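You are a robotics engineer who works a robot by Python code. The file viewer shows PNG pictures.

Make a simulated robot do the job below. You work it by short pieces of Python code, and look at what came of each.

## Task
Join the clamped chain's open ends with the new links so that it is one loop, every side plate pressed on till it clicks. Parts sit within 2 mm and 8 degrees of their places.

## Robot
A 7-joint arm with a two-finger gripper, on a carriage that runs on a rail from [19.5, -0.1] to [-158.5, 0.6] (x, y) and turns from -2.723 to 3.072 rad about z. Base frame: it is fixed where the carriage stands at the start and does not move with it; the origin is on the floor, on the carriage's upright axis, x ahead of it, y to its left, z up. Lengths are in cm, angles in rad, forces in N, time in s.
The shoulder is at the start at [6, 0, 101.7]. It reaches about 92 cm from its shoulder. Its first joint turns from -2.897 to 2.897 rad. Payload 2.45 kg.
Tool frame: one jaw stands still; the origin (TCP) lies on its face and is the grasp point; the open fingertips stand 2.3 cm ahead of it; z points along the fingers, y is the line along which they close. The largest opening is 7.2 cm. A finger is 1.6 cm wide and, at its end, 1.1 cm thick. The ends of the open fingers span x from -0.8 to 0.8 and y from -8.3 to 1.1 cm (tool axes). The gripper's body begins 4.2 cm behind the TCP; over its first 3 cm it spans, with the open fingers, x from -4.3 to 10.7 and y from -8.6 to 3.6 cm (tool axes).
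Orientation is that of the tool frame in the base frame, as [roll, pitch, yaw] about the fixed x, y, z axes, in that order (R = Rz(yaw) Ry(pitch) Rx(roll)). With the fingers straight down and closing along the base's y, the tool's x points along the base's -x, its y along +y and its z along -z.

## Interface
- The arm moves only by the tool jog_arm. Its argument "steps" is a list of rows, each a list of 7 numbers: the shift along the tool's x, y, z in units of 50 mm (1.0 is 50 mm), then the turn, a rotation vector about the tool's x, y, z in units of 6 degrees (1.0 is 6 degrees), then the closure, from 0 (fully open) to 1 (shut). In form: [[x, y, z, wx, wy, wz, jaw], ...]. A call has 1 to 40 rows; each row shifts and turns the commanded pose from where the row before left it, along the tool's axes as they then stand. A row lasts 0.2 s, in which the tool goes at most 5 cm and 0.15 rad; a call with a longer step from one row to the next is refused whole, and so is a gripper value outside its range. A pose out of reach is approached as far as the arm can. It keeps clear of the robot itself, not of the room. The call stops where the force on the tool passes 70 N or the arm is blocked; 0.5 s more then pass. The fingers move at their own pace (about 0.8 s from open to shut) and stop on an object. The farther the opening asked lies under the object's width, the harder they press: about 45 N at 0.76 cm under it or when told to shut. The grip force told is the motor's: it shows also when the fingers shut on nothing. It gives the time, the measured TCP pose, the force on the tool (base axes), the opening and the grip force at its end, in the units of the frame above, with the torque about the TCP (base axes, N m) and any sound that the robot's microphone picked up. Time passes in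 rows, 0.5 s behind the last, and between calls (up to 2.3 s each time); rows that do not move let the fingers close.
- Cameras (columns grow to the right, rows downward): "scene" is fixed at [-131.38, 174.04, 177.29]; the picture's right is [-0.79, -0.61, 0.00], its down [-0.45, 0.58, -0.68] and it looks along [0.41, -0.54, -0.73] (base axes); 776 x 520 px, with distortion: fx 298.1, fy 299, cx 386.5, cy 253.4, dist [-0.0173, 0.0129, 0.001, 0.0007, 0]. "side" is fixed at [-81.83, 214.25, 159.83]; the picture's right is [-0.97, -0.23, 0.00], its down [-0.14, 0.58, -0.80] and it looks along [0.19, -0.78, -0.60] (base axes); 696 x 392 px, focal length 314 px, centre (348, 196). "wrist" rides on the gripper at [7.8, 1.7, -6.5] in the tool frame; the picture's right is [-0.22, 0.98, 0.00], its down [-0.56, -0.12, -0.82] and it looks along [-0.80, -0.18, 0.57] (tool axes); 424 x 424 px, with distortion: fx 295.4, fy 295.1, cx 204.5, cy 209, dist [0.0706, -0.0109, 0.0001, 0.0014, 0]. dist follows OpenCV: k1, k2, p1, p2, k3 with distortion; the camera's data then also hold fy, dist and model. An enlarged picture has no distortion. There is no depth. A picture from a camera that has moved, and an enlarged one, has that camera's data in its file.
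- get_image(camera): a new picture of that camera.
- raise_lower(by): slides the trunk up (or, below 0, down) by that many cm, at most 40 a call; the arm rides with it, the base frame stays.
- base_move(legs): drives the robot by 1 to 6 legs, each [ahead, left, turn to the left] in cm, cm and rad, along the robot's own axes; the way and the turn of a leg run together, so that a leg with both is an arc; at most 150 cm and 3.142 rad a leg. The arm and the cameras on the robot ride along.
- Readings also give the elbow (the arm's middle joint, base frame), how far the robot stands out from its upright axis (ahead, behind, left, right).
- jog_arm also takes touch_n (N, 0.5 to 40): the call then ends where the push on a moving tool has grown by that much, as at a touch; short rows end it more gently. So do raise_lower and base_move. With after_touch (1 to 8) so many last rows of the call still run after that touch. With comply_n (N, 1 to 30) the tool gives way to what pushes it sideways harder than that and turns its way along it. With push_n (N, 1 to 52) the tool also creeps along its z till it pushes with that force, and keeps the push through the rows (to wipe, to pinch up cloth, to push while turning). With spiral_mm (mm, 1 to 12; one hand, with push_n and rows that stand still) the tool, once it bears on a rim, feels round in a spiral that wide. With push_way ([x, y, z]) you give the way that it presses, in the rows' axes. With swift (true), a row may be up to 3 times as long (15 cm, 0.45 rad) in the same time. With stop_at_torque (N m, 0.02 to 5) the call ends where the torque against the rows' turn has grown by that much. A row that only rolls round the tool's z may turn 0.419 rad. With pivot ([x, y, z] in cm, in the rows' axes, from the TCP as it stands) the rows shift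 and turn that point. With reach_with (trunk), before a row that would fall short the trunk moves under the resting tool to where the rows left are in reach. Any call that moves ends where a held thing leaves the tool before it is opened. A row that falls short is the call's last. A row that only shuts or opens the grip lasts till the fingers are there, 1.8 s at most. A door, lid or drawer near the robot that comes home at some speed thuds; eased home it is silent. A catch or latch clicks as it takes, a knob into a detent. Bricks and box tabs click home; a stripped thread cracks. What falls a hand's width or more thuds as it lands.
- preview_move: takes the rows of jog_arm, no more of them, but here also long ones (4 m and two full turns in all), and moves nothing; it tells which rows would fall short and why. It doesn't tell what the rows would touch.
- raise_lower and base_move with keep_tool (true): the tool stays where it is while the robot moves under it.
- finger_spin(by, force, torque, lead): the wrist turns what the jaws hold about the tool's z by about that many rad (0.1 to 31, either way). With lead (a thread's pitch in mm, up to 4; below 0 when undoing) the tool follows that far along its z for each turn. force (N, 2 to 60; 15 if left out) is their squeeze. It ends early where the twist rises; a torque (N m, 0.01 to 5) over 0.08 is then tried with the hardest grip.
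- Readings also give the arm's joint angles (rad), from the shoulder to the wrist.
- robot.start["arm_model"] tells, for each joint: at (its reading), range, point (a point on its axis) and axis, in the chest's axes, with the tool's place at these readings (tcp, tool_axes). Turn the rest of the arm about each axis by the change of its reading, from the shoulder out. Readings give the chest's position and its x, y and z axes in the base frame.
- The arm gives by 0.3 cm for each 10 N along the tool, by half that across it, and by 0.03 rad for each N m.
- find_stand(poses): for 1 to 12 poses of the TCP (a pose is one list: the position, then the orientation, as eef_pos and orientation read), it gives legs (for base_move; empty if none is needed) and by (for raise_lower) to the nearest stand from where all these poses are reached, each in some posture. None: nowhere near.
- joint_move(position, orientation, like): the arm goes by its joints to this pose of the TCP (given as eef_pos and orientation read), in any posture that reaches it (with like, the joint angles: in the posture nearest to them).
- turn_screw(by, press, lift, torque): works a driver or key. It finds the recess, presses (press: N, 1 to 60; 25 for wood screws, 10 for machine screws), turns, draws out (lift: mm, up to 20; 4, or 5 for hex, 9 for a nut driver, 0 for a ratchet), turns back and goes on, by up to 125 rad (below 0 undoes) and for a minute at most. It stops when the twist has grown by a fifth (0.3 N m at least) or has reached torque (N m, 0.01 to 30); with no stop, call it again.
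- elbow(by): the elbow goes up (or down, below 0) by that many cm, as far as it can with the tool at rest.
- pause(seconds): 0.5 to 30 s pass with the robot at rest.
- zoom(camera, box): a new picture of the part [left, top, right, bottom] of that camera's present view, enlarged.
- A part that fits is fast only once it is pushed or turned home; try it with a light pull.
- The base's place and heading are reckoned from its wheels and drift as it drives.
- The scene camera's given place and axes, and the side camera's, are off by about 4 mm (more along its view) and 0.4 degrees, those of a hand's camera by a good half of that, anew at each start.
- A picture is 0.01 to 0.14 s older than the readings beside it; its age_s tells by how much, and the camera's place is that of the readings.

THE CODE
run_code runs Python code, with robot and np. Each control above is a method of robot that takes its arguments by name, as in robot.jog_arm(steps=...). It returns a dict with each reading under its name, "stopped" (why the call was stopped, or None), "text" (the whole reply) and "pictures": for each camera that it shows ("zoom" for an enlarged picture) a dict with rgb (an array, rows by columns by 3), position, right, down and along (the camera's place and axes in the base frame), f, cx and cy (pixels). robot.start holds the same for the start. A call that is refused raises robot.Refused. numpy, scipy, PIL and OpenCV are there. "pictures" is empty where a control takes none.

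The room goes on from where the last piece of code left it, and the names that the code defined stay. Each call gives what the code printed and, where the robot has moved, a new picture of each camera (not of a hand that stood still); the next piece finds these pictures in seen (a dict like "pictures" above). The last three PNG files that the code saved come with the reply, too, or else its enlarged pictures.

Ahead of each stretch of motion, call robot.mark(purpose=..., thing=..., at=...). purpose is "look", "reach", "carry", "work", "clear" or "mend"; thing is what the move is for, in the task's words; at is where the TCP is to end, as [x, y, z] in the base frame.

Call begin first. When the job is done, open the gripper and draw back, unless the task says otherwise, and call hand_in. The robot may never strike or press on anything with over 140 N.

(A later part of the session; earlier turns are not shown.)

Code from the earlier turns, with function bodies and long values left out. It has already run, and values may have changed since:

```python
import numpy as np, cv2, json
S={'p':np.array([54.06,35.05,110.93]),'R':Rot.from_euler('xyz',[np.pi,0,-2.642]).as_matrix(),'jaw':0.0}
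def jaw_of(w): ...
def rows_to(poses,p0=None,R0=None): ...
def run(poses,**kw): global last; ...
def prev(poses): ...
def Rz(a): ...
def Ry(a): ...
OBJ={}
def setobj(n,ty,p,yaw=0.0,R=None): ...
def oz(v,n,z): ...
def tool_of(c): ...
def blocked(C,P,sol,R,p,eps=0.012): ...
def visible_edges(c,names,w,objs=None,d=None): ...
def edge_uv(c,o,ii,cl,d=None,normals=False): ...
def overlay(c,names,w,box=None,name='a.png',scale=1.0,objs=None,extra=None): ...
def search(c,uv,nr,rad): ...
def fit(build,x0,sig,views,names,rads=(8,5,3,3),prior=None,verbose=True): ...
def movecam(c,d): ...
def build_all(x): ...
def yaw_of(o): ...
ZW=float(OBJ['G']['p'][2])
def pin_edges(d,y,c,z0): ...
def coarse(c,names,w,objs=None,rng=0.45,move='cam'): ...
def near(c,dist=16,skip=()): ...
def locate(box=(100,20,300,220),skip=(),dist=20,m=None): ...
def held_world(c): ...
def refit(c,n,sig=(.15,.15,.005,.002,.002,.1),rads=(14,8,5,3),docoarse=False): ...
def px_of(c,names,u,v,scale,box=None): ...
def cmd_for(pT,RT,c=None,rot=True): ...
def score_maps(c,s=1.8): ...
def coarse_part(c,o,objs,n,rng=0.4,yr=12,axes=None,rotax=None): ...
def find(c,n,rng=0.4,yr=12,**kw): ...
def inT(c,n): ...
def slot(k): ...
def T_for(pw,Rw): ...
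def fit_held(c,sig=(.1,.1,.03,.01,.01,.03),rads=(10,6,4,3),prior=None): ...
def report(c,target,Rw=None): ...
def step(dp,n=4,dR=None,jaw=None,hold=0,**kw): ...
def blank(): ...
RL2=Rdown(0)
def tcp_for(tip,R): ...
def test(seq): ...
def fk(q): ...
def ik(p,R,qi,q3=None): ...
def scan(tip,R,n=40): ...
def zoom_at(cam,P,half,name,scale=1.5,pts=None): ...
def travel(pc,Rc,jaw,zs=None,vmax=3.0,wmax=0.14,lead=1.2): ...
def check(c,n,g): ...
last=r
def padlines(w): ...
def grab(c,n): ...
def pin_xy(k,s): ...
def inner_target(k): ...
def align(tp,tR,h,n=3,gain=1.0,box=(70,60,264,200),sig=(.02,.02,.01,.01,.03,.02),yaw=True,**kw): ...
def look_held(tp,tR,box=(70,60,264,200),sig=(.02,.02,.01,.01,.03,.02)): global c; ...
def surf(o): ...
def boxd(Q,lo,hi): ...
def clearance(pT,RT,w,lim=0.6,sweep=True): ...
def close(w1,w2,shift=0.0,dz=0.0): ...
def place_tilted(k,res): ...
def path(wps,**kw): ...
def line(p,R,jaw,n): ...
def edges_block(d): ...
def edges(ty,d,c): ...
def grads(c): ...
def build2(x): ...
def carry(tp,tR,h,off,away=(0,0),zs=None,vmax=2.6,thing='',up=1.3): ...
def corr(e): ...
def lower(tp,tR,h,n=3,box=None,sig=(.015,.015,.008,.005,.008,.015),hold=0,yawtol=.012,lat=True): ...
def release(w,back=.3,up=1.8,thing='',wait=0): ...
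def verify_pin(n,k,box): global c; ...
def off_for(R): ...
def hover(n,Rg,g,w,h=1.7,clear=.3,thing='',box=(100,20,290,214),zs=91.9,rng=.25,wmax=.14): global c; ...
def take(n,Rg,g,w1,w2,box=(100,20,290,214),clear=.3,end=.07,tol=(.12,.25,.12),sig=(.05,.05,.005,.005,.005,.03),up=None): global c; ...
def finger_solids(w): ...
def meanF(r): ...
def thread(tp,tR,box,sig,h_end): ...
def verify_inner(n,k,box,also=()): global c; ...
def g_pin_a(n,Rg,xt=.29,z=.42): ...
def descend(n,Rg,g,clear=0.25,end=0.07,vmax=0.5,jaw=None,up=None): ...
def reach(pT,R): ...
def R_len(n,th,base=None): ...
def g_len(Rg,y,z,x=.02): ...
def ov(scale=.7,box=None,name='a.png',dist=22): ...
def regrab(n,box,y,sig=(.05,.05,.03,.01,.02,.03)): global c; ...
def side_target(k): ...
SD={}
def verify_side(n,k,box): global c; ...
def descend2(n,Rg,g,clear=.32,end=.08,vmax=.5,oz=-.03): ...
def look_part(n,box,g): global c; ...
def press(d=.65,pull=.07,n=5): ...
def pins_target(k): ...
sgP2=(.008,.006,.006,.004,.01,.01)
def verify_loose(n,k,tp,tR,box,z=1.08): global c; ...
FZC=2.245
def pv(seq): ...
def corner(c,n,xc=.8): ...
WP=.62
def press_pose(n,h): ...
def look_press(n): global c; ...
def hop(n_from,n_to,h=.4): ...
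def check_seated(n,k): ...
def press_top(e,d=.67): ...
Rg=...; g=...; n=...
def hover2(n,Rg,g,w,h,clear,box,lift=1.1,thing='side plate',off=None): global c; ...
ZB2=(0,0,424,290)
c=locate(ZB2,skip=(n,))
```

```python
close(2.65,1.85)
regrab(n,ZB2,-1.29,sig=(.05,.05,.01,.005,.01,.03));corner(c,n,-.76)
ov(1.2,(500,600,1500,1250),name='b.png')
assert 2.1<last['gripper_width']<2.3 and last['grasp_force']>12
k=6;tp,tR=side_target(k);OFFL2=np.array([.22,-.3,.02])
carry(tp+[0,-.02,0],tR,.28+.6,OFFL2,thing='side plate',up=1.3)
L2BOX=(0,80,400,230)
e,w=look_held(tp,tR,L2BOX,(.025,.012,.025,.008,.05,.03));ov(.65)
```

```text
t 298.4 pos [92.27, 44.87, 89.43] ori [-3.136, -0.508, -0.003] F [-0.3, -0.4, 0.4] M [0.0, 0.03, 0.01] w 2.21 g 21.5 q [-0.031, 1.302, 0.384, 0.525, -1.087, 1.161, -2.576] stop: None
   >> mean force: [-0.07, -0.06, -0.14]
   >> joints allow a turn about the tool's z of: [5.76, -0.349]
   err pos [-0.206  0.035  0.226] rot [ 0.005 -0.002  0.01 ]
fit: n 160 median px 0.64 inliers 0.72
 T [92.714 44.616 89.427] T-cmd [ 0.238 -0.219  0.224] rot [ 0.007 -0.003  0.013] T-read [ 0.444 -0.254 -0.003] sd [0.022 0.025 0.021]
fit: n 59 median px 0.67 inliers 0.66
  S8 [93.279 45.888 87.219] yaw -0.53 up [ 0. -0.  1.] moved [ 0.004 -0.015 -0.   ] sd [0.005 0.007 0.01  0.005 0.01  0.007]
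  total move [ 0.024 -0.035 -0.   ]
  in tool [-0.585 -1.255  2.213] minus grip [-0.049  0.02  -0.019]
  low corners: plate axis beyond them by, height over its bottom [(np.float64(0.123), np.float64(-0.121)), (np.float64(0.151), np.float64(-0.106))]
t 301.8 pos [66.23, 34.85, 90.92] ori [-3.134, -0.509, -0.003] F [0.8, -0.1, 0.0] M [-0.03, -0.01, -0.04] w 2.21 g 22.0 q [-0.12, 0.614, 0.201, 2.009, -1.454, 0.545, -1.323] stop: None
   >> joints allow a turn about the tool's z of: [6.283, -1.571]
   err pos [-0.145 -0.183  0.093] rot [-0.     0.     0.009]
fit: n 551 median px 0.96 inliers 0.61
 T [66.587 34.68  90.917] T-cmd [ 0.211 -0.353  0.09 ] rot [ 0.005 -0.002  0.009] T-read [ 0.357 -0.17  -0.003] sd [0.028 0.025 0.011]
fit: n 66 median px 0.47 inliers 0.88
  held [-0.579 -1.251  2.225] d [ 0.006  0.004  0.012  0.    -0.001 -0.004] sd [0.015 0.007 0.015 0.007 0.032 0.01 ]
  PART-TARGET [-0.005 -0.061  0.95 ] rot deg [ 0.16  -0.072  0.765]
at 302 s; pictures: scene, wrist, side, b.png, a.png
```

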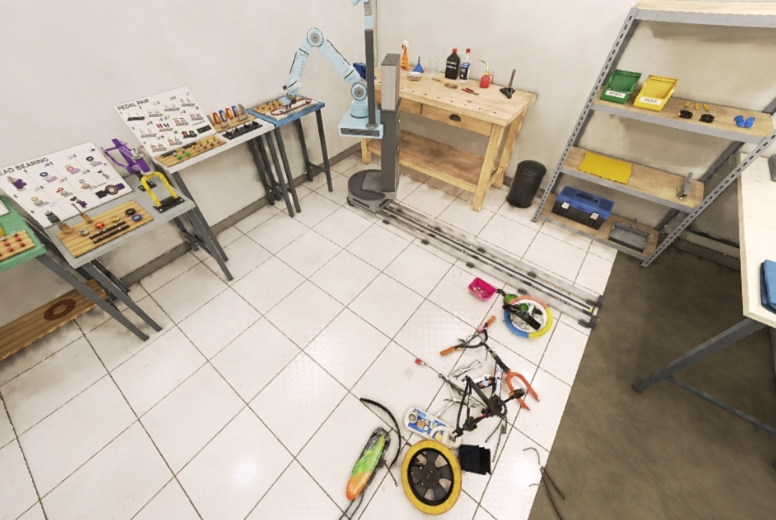

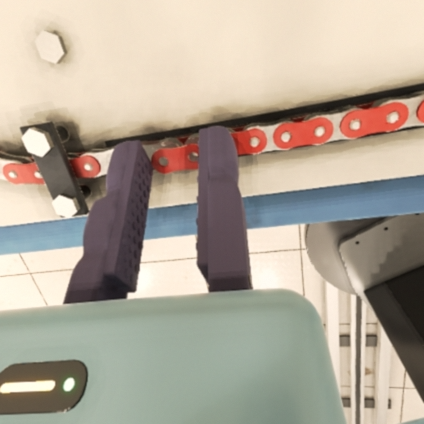

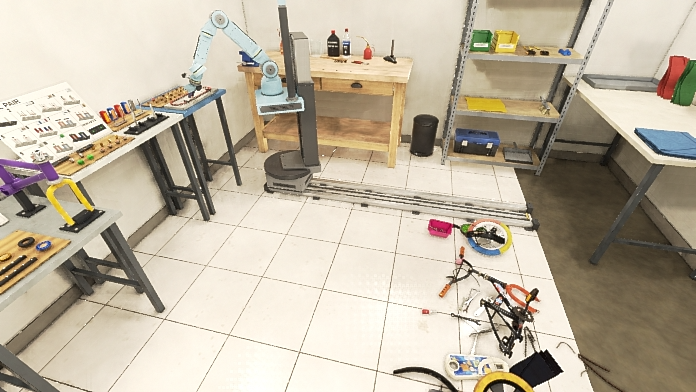

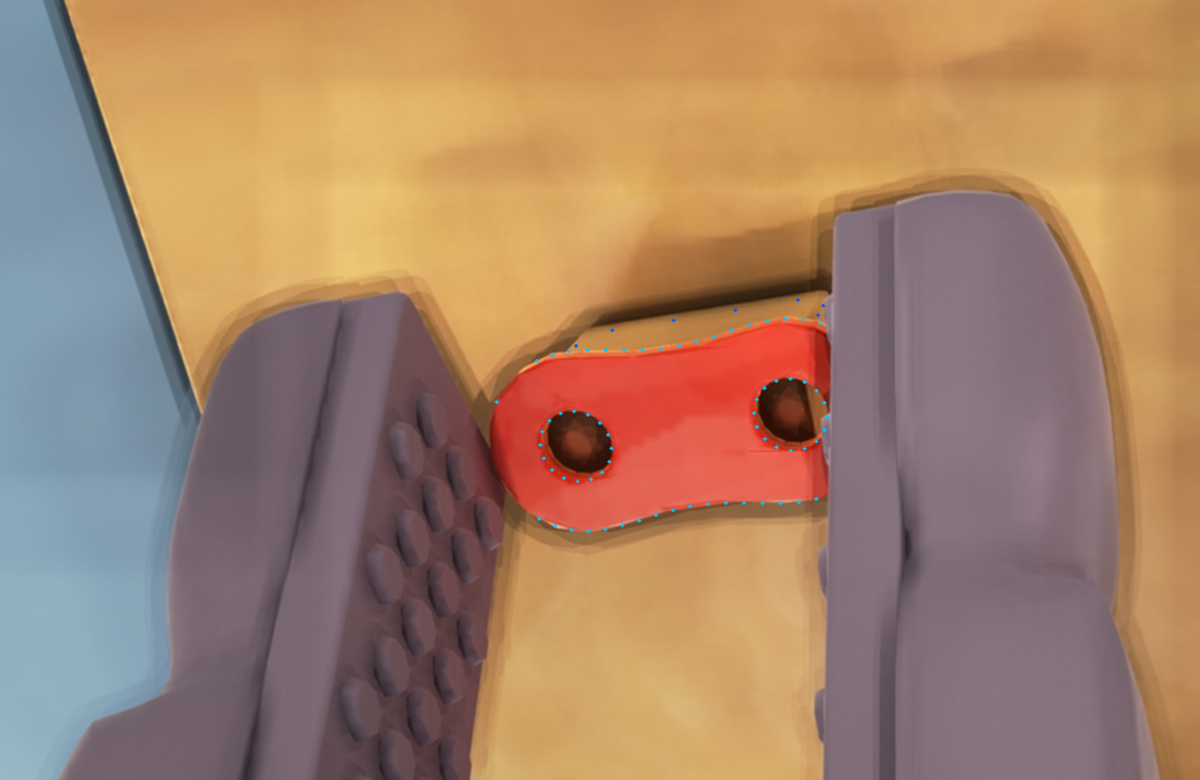

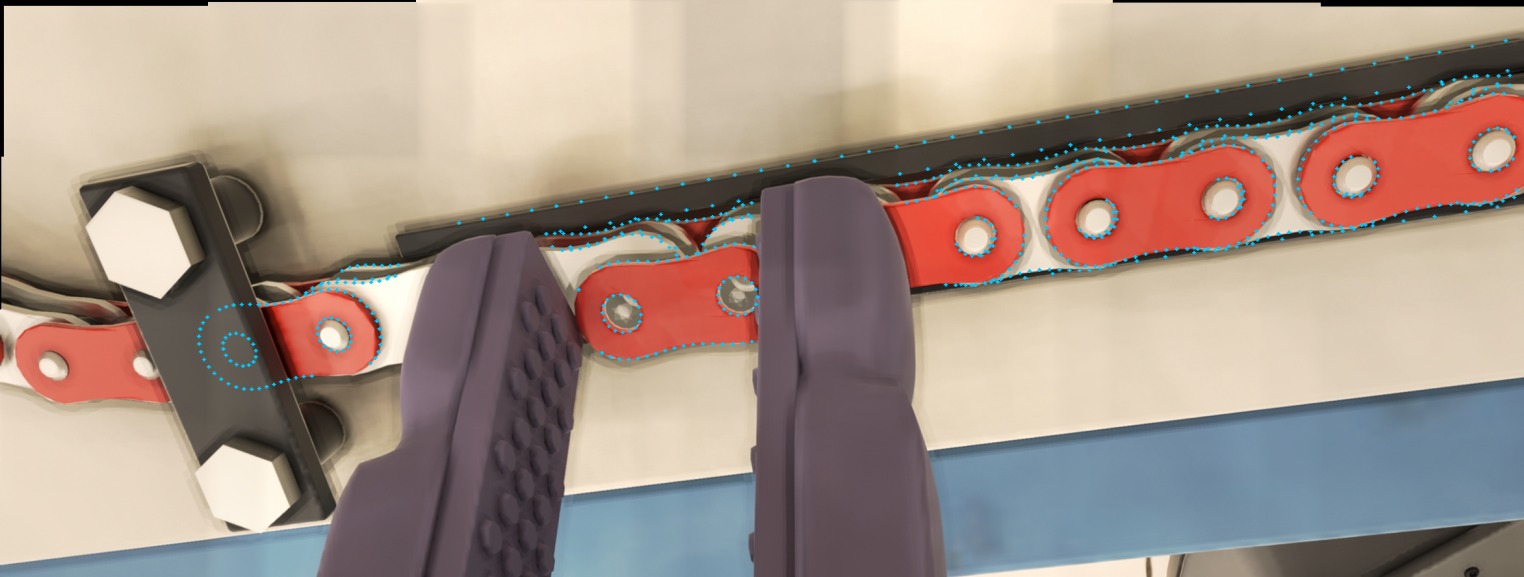

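```python
for m_ in('S6','S1','S4'): refit(c,m_,sig=(.03,.03,.005,.005,.005,.02),rads=(6,4,3))
for m_ in('I6','I7'): refit(c,m_,sig=(.015,.015,.002,.002,.002,.01),rads=(5,4,3))
te=tp+[0,-.025,0]
e,w=lower(te,tR,.46,n=3,box=L2BOX,sig=sgP2,hold=1)
def pin_rings(k,r=.13,z=1.205):
    t=np.linspace(0,2*np.pi,16,endpoint=False);return np.vstack([np.c_[pin_xy(k,s)[0]+r*np.cos(t),pin_xy(k,s)[1]+r*np.sin(t),np.full(16,ZW+z)] for s in(-1,1)])
overlay(c,near(c,22),c['w'],(820,760,1320,1120),'a.png',2.6,extra=pin_rings(6));
```

```text
fit: n 34 median px 0.43 inliers 0.88
  S6 [67.174 33.467 87.778] yaw -1.02 up [ 0. -0.  1.] moved [ 0.015 -0.003 -0.   ] sd [0.009 0.007 0.005 0.005 0.005 0.015]
fit: n 70 median px 0.74 inliers 0.77
  S1 [67.142 30.936 87.787] yaw -0.47 up [-0.011 -0.012  1.   ] moved [-0.    -0.004  0.   ] sd [0.004 0.005 0.005 0.005 0.005 0.006]
fit: n 63 median px 0.5 inliers 0.73
  S4 [67.169 28.395 87.787] yaw 1.73 up [-0.009 -0.014  1.   ] moved [-0.002 -0.     0.   ] sd [0.003 0.005 0.005 0.005 0.005 0.006]
fit: n 14 median px 0.36 inliers 0.87
  I6 [67.159 34.741 86.979] yaw 0.26 up [-0.     0.001  1.   ] moved [-0.001  0.     0.   ] sd [0.008 0.011 0.002 0.002 0.002 0.009]
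fit: n 37 median px 0.96 inliers 0.71
  I7 [67.201 37.287 86.977] yaw -0.75 up [-0.  0.  1.] moved [ 0.001 -0.006 -0.   ] sd [0.005 0.012 0.002 0.002 0.002 0.008]
  PART-TARGET [-0.005 -0.036  0.95 ] rot deg [ 0.16  -0.072  0.765]
t 302.8 pos [66.1, 34.98, 90.39] ori [-3.129, -0.513, -0.02] F [-0.3, -0.5, 0.5] M [0.0, 0.0, -0.03] w 2.21 g 21.9 q [-0.134, 0.625, 0.188, 2.011, -1.477, 0.543, -1.278] stop: None
   >> joints allow a turn about the tool's z of: [6.283, -1.745]
   err pos [-0.261 -0.077  0.054] rot [ 0.004 -0.004  0.007]
fit: n 525 median px 0.9 inliers 0.64
 T [66.525 34.723 90.394] T-cmd [ 0.165 -0.334  0.058] rot [ 0.008 -0.005  0.008] T-read [ 0.425 -0.257  0.004] sd [0.026 0.024 0.011]
fit: n 66 median px 0.41 inliers 0.91
  held [-0.579 -1.251  2.224] d [-0. -0. -0.  0. -0. -0.] sd [0.005 0.004 0.005 0.004 0.01  0.006]
  PART-TARGET [-0.043  0.005  0.432] rot deg [ 0.307 -0.187 -0.073]
at 303 s; pictures: scene, wrist, side, a.png
```

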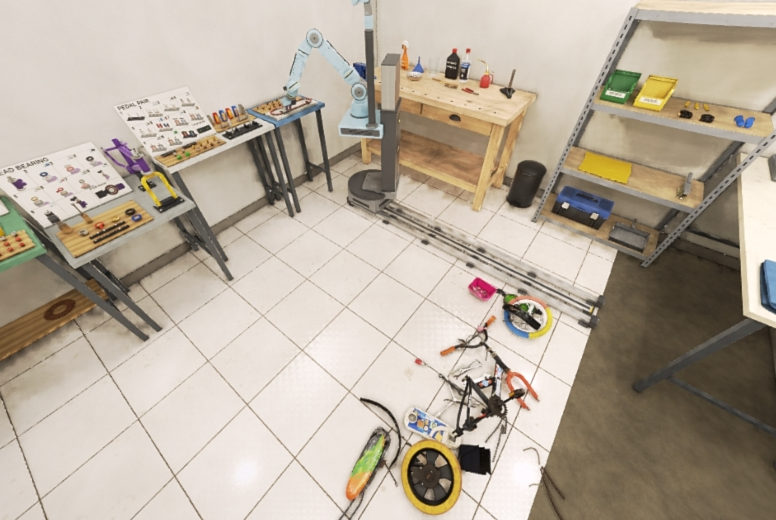

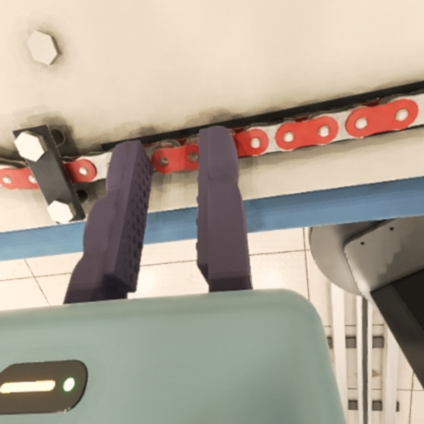

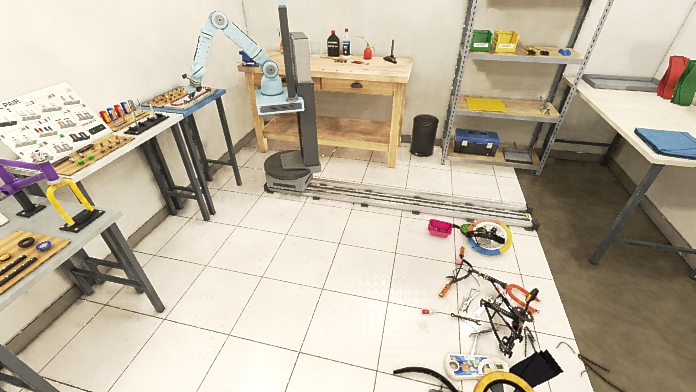

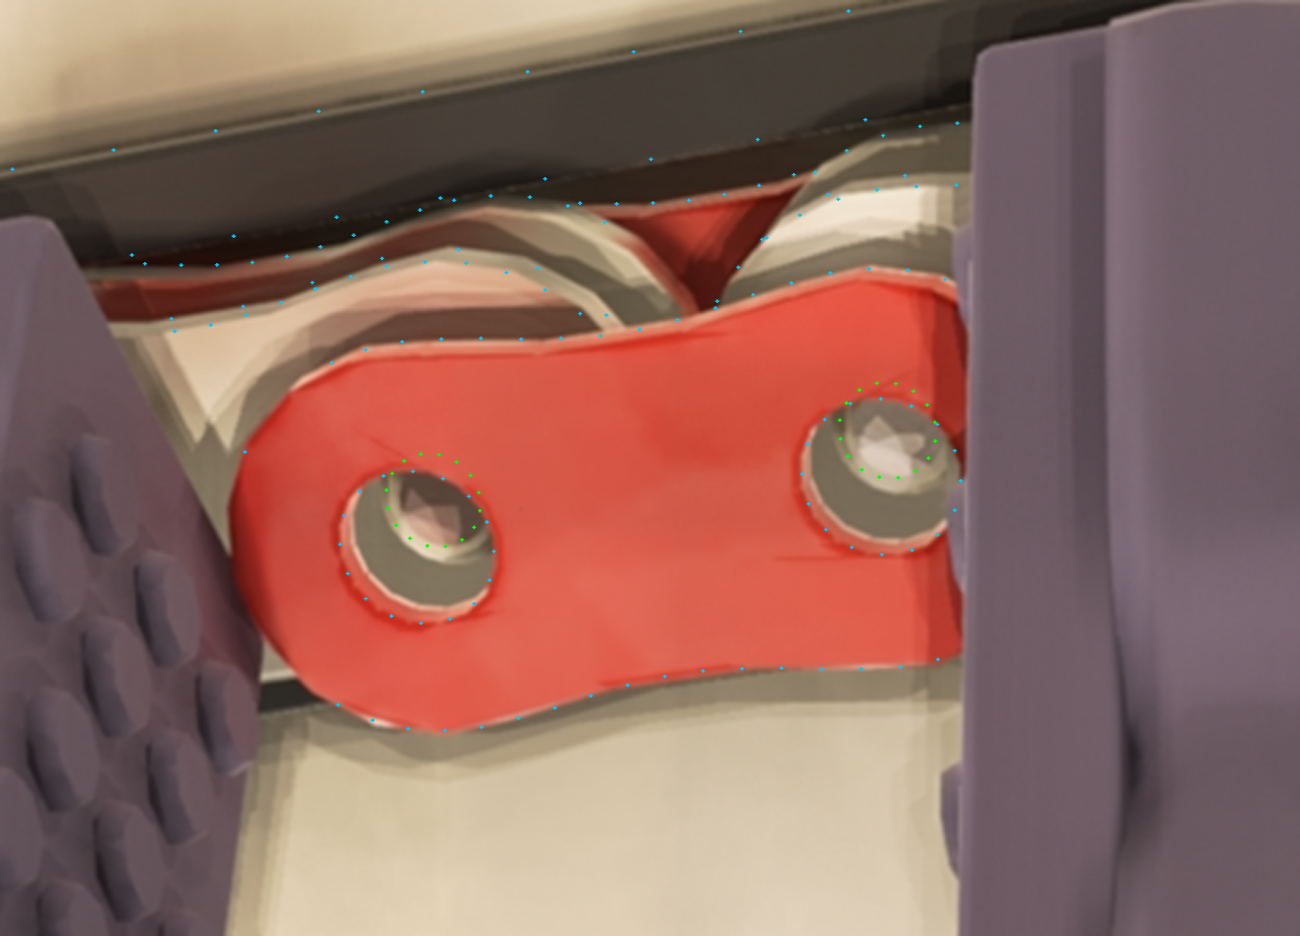

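```python
te=tp+[0,-.045,0]
r=step([.018,-.006,0],n=1,hold=1)
e,w=look_held(te,tR,L2BOX,sgP2)
overlay(c,near(c,22),c['w'],(820,760,1320,1120),'a.png',2.6,extra=pin_rings(6));
```

```text
t 303.2 pos [66.11, 34.98, 90.39] ori [-3.129, -0.513, -0.02] F [0.2, 0.0, -0.4] M [0.03, 0.0, -0.01] w 2.21 g 21.7 q [-0.134, 0.625, 0.188, 2.011, -1.477, 0.543, -1.278] stop: None
   >> joints allow a turn about the tool's z of: [6.283, -1.745]
   err pos [-0.269 -0.071  0.054] rot [ 0.004 -0.004  0.007]
fit: n 525 median px 0.86 inliers 0.63
 T [66.537 34.72  90.385] T-cmd [ 0.159 -0.331  0.049] rot [ 0.008 -0.004  0.008] T-read [ 0.427 -0.26  -0.005] sd [0.026 0.024 0.011]
fit: n 66 median px 0.39 inliers 0.91
  held [-0.579 -1.252  2.224] d [ 0. -0. -0. -0. -0. -0.] sd [0.005 0.004 0.005 0.004 0.01  0.006]
  PART-TARGET [-0.031  0.023  0.423] rot deg [ 0.304 -0.176 -0.069]
at 303 s; pictures: scene, wrist, side, a.png
```

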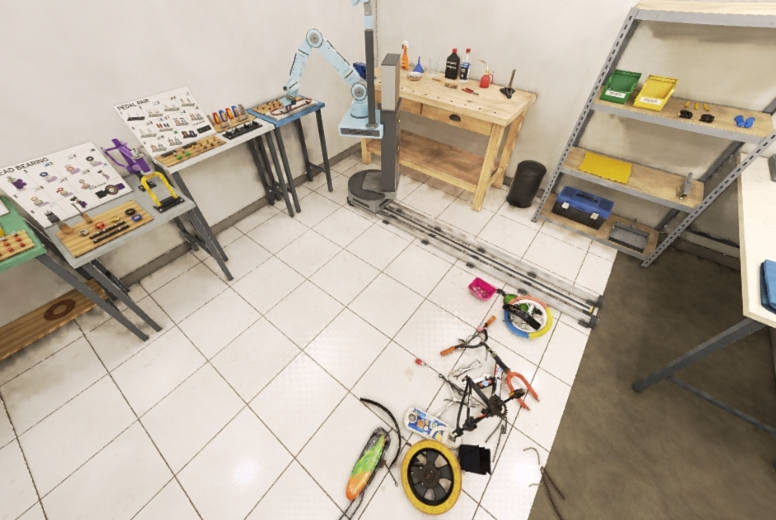

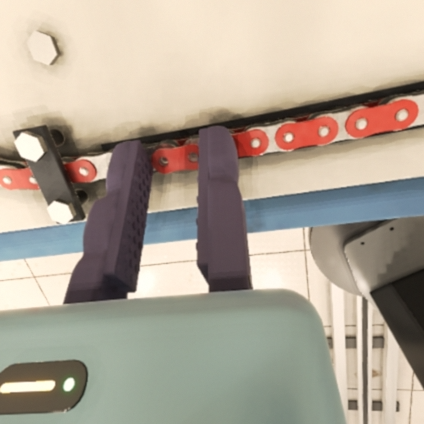

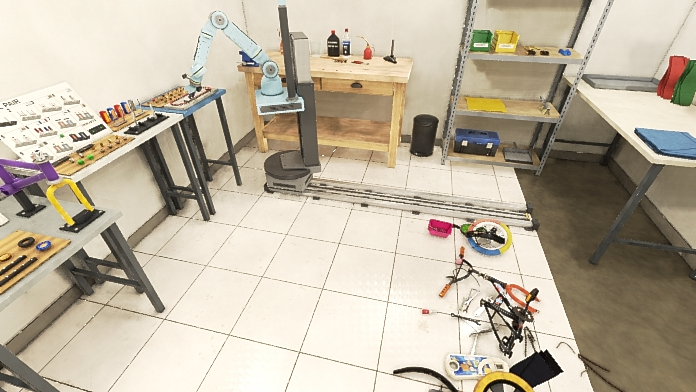

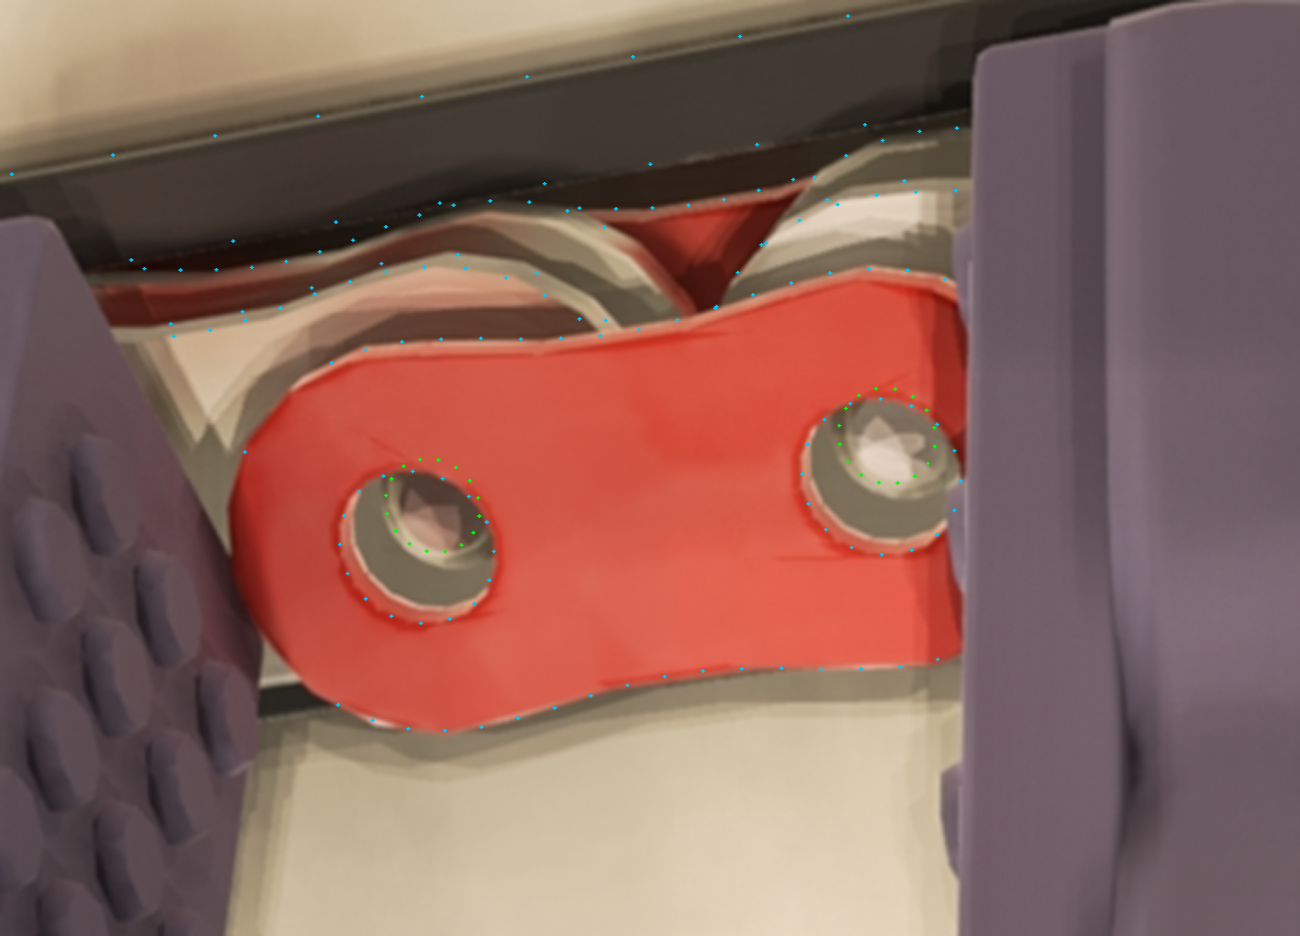

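```python
release(3.0,.12,1.5,'side plate',wait=1)
tp=tp+[0,-.02,0]
setobj('S8','side',np.r_[tp[:2],ZW+1.08],R=tR);SD[6]='S8'
c=locate(L2BOX,skip=('S8',));refit(c,'S8',sig=(.05,.05,.1,.08,.08,.05),rads=(12,8,5,3));print(OBJ['S8']['p'][2]-ZW,OBJ['S8']['p'][:2]-tp[:2])
overlay(c,near(c,22),c['w'],(700,740,1400,1180),'a.png',2.0,extra=pin_rings(6));
```

```text
t 305.3 pos [66.21, 34.88, 91.9] ori [-3.129, -0.513, -0.02] F [0.4, -0.9, -0.2] M [0.0, 0.0, -0.01] w 3.02 g 0.0 q [-0.115, 0.593, 0.208, 2.011, -1.424, 0.559, -1.349] stop: None
   >> joints allow a turn about the tool's z of: [6.283, -1.571]
   err pos [-0.166 -0.051  0.064] rot [ 0.004 -0.004  0.007]
fit: n 616 median px 0.94 inliers 0.65
 T [66.502 34.517 91.855] T-cmd [ 0.126 -0.414  0.019] rot [ 0.009 -0.007  0.007] T-read [ 0.292 -0.363 -0.045] sd [0.029 0.028 0.011]
fit: n 73 median px 0.43 inliers 0.85
  S8 [67.174 36.01  87.933] yaw -0.96 up [-0.002 -0.004  1.   ] moved [0.    0.011 0.024] sd [0.015 0.019 0.065 0.029 0.045 0.009]
1.1043511634195795 [0.    0.011]
at 305 s; pictures: scene, wrist, side, a.png
```

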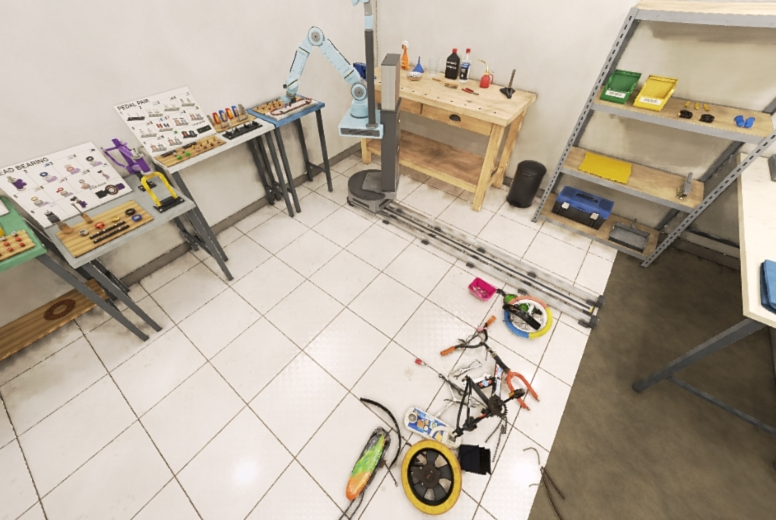

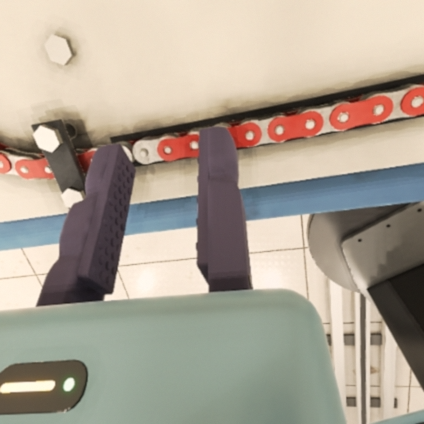

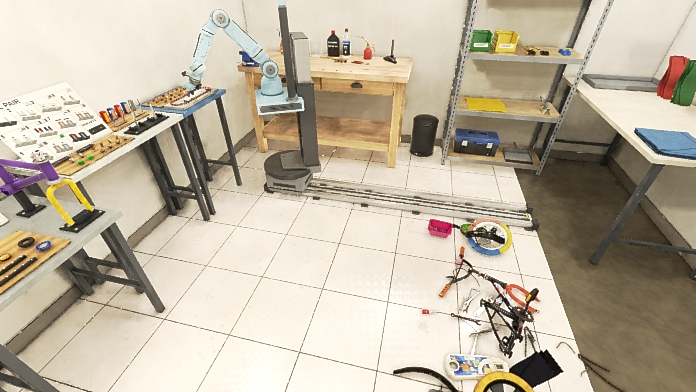

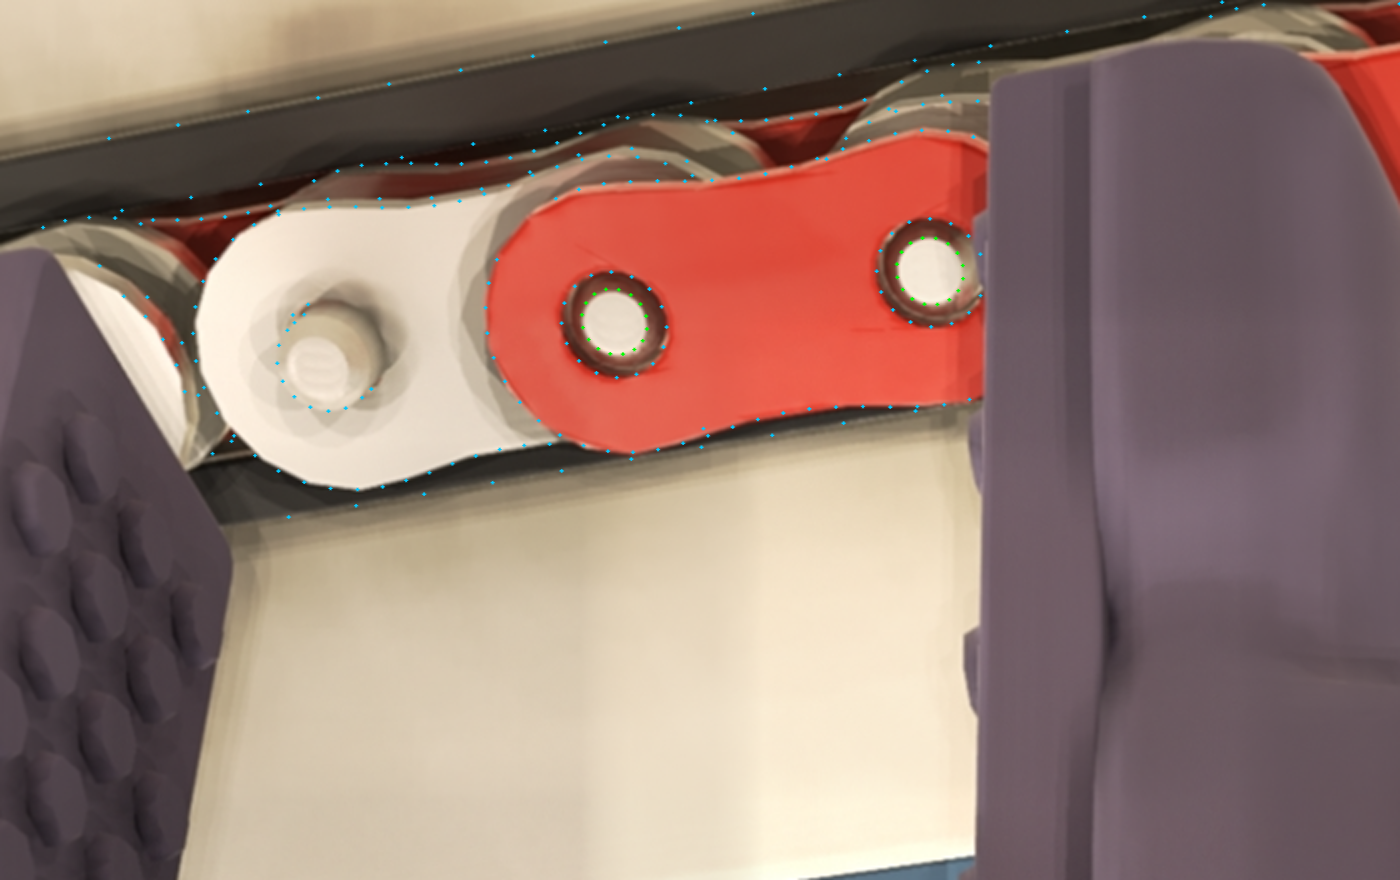

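```python
n='S8';OBJ[n]['p'][2]=ZW+1.085;OBJ[n]['R']=Rz(yaw_of(OBJ[n]))
def to_press(n,h=.45):
    pT,RP=press_pose(n,h);pc=pT-np.array([-.04,-.335,.0])
    pl=path([(np.r_[pc[:2],pc[2]+1.0],RP,jaw_of(WP)),(pc,RP,jaw_of(WP))],vmax=2.,wmax=.14,blend=.5);r=prev(pl);assert r['text'].startswith('every')
    robot.mark(purpose='reach',thing='side plate',at=[float(v) for v in pc-[0,0,h]]);run(pl)
to_press(n);e=look_press(n);check_seated('S6',5);ov(1.0,(750,0,1550,1100))
```

```text
every row is in reach
t 308.8 pos [66.72, 36.35, 90.95] ori [-3.137, 0.003, -1.575] F [-0.1, 0.8, -0.3] M [0.02, 0.0, 0.0] w 0.59 g 0.1 q [0.073, 0.726, 0.365, 1.705, -0.585, 0.895, -0.841] stop: None
   >> joints allow a turn about the tool's z of: [6.109, -2.443]
   err pos [-0.07  -0.02   0.196] rot [ 0.003 -0.005  0.008]
fit: n 295 median px 0.93 inliers 0.72
 T [66.714 36.109 90.728] T-cmd [-0.076 -0.26  -0.026] rot [ 0.002 -0.011  0.005] T-read [-0.006 -0.241 -0.222] sd [0.023 0.02  0.027]
  fingers minus plate top [-0.024  0.082  0.429] w 0.59
fit: n 71 median px 0.52 inliers 0.8
  S6 [67.172 33.464 87.791] yaw -0.63 up [-0.009 -0.008  1.   ] moved [-0.002 -0.003  0.013] sd [0.006 0.012 0.022 0.009 0.021 0.005]
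   S6 bottom over the floor 0.963 off its pins [ 0.006 -0.027]
at 309 s; pictures: scene, wrist, side, a.png
```

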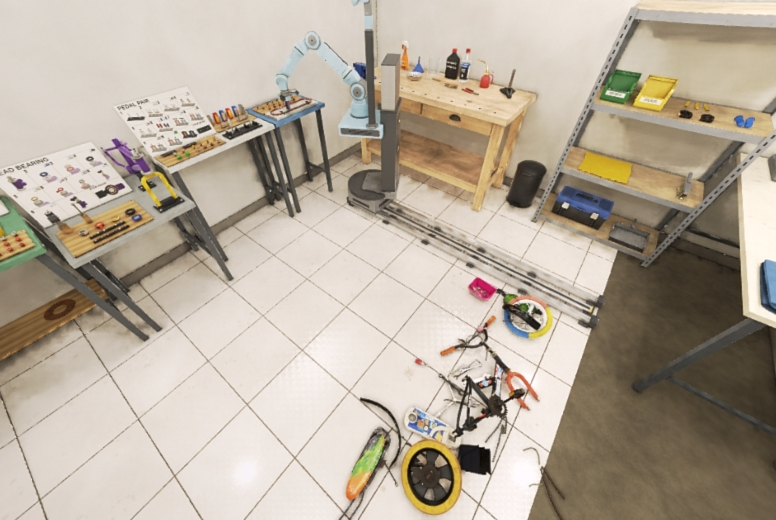

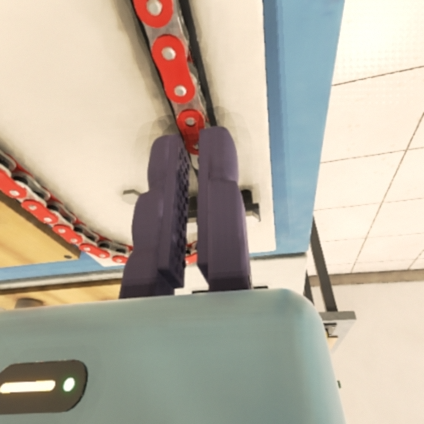

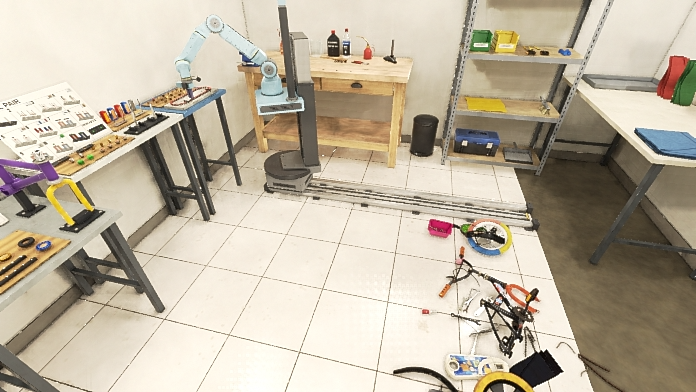

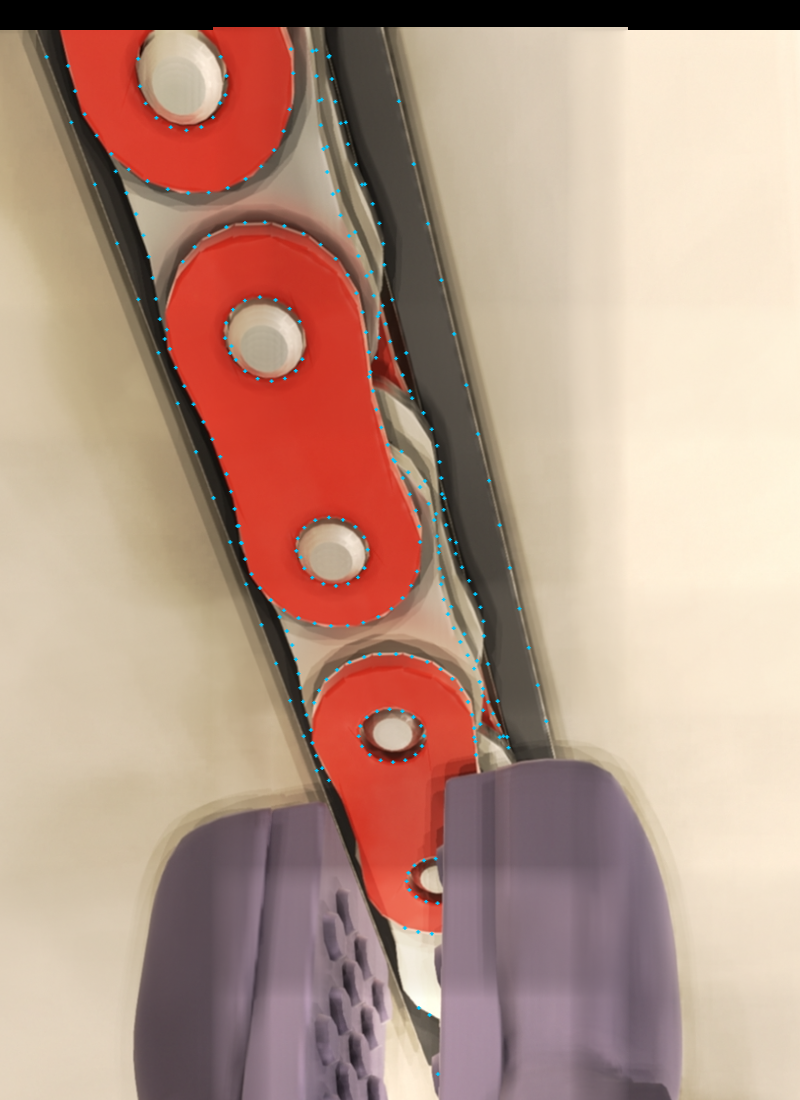

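```python
ok=press_top(e);print(ok)
e=look_press(n);ov(1.5,(850,450,1450,1100),name='b.png')
if ok:
    o=OBJ['S8'];o['p']=np.r_[o['p'][:2],ZW+.955];o['R']=Rz(yaw_of(o))
    n='S7'
    for th in(21,22,23,24):
        Rg=R_len(n,th);uo=Rz(yaw_of(OBJ[n]))@[1,0,0]
        g=np.array([.8,-1.275,FZC])+Rg.T@(.18*uo+[0,0,.08]);pT=OBJ[n]['p']-Rg@g;print(th,g,reach(pT,Rg),reach(pT+[0,.3,1.4],Rg),clearance(pT,Rg,3.1),pT+Rg@[10.7,0,-4.2])
```

```text
t 310.7 pos [66.66, 36.32, 90.1] ori [-3.133, 0.005, -1.576] F [-1.2, 0.6, 9.8] M [-0.03, 0.01, -0.05] w 0.59 g 0.0 q [0.072, 0.737, 0.36, 1.709, -0.586, 0.876, -0.833] stop: None
   >> joints allow a turn about the tool's z of: [6.109, -2.443]
   >> heard: snap
   err pos [-0.141 -0.003  0.425] rot [ 0.005 -0.009  0.007]
True
fit: n 275 median px 0.89 inliers 0.63
 T [66.72  36.039 90.165] T-cmd [-0.081 -0.284  0.49 ] rot [ 0.002 -0.015  0.009] T-read [ 0.06  -0.281  0.065] sd [0.022 0.02  0.024]
  fingers minus plate top [-0.008  0.013 -0.132] w 0.59
21 [ 0.603 -1.275  2.235] 73.61 73.87 [('c7', 'fix', 0.42), ('S7', 'fix', 0.06)] [81.527 42.632 89.609]
22 [ 0.603 -1.275  2.238] 73.32 73.58 [('c7', 'fix', 0.42), ('S7', 'fix', 0.06)] [81.485 42.632 89.407]
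23 [ 0.603 -1.275  2.242] 73.03 73.29 [('c7', 'fix', 0.42), ('S7', 'fix', 0.06)] [81.447 42.632 89.204]
24 [ 0.603 -1.275  2.245] 72.75 73.01 [('c7', 'fix', 0.42), ('S7', 'fix', 0.06)] [81.413 42.633 89.001]
at 311 s; pictures: scene, wrist, side, b.png
```

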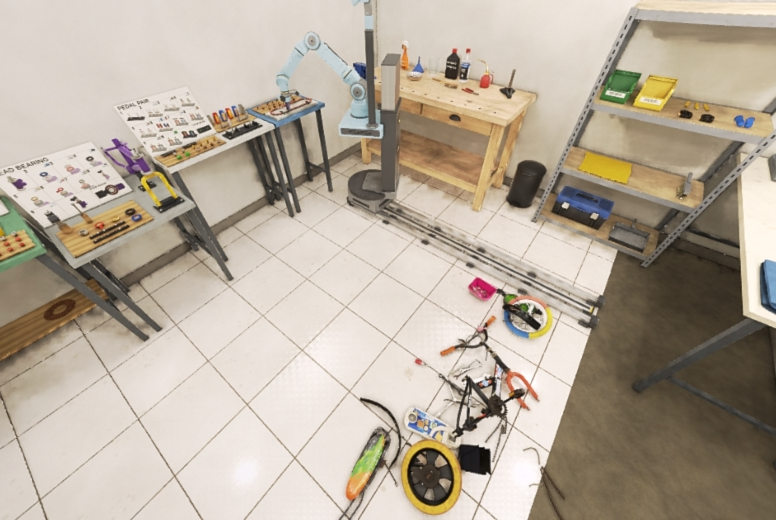

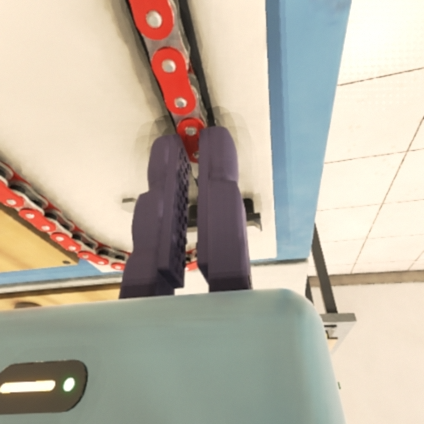

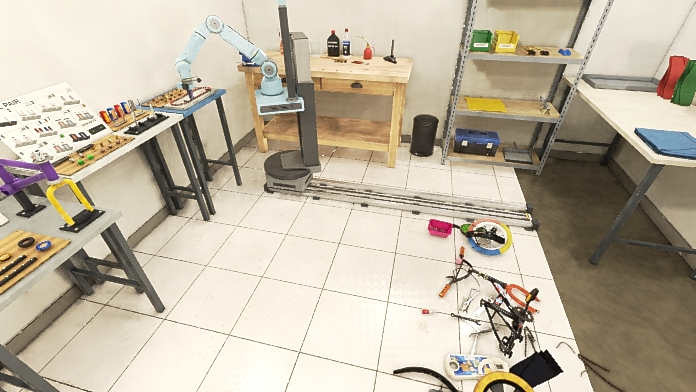

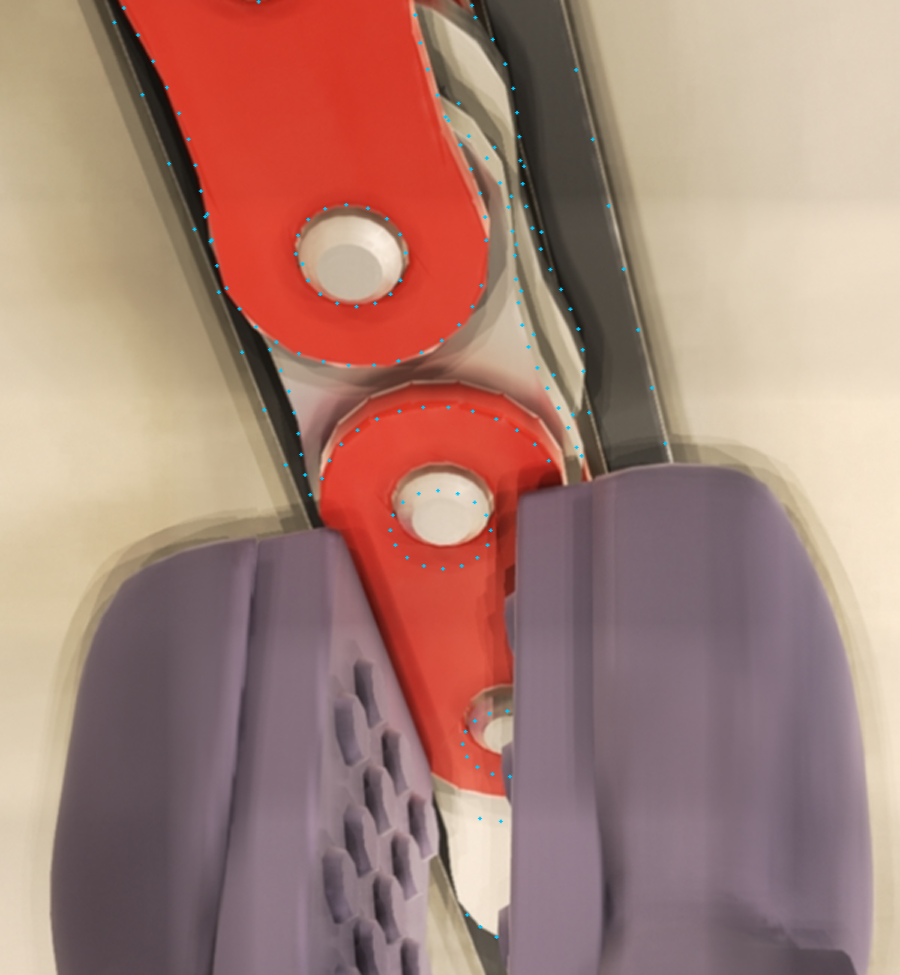

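```python
n='S7';Rg=R_len(n,20.3,RL2);uo=Rz(yaw_of(OBJ[n]))@[1,0,0]
g=np.array([-.76,-1.265,FZC])+Rg.T@(.2*uo+[0,0,.08]);pT=OBJ[n]['p']-Rg@g;print(g,reach(pT,Rg))
hover2(n,Rg,g,3.1,1.2,.35,ZB2,off=np.array([.19,-.25,.12]))
ov(.6);check(c,n,g)
```

```text
[-0.545 -1.265  2.239] 72.52
clearance [('S7', 'fix', 0.4), ('S7', 'mov', 0.39)]
t 314.6 pos [92.58, 39.92, 90.67] ori [-3.138, -0.356, 0.001] F [0.2, -0.3, 0.8] M [-0.02, 0.05, 0.02] w 3.14 g 0.1 q [0.066, 1.26, 0.447, 0.56, -1.037, 1.297, -2.756] stop: None
   >> joints allow a turn about the tool's z of: [5.934, -0.175]
   err pos [-0.203  0.004  0.081] rot [ 0.003 -0.002  0.009]
fit: n 190 median px 0.7 inliers 0.62
 T [92.905 39.689 90.736] T-cmd [ 0.121 -0.226  0.147] rot [ 0.01  -0.001  0.009] T-read [ 0.325 -0.231  0.066] sd [0.022 0.02  0.015]
fit: n 82 median px 0.58 inliers 0.85
  S7 [93.214 41.284 87.22 ] yaw -0.36 up [ 0. -0.  1.] moved [-0.006 -0.005  0.   ] sd [0.004 0.005 0.005 0.002 0.002 0.006]
  total move [-0.036  0.005  0.   ]
  in tool [-0.935 -1.559  3.42 ] minus grip [-0.391 -0.294  1.18 ]
at 315 s; pictures: scene, wrist, side, a.png
```

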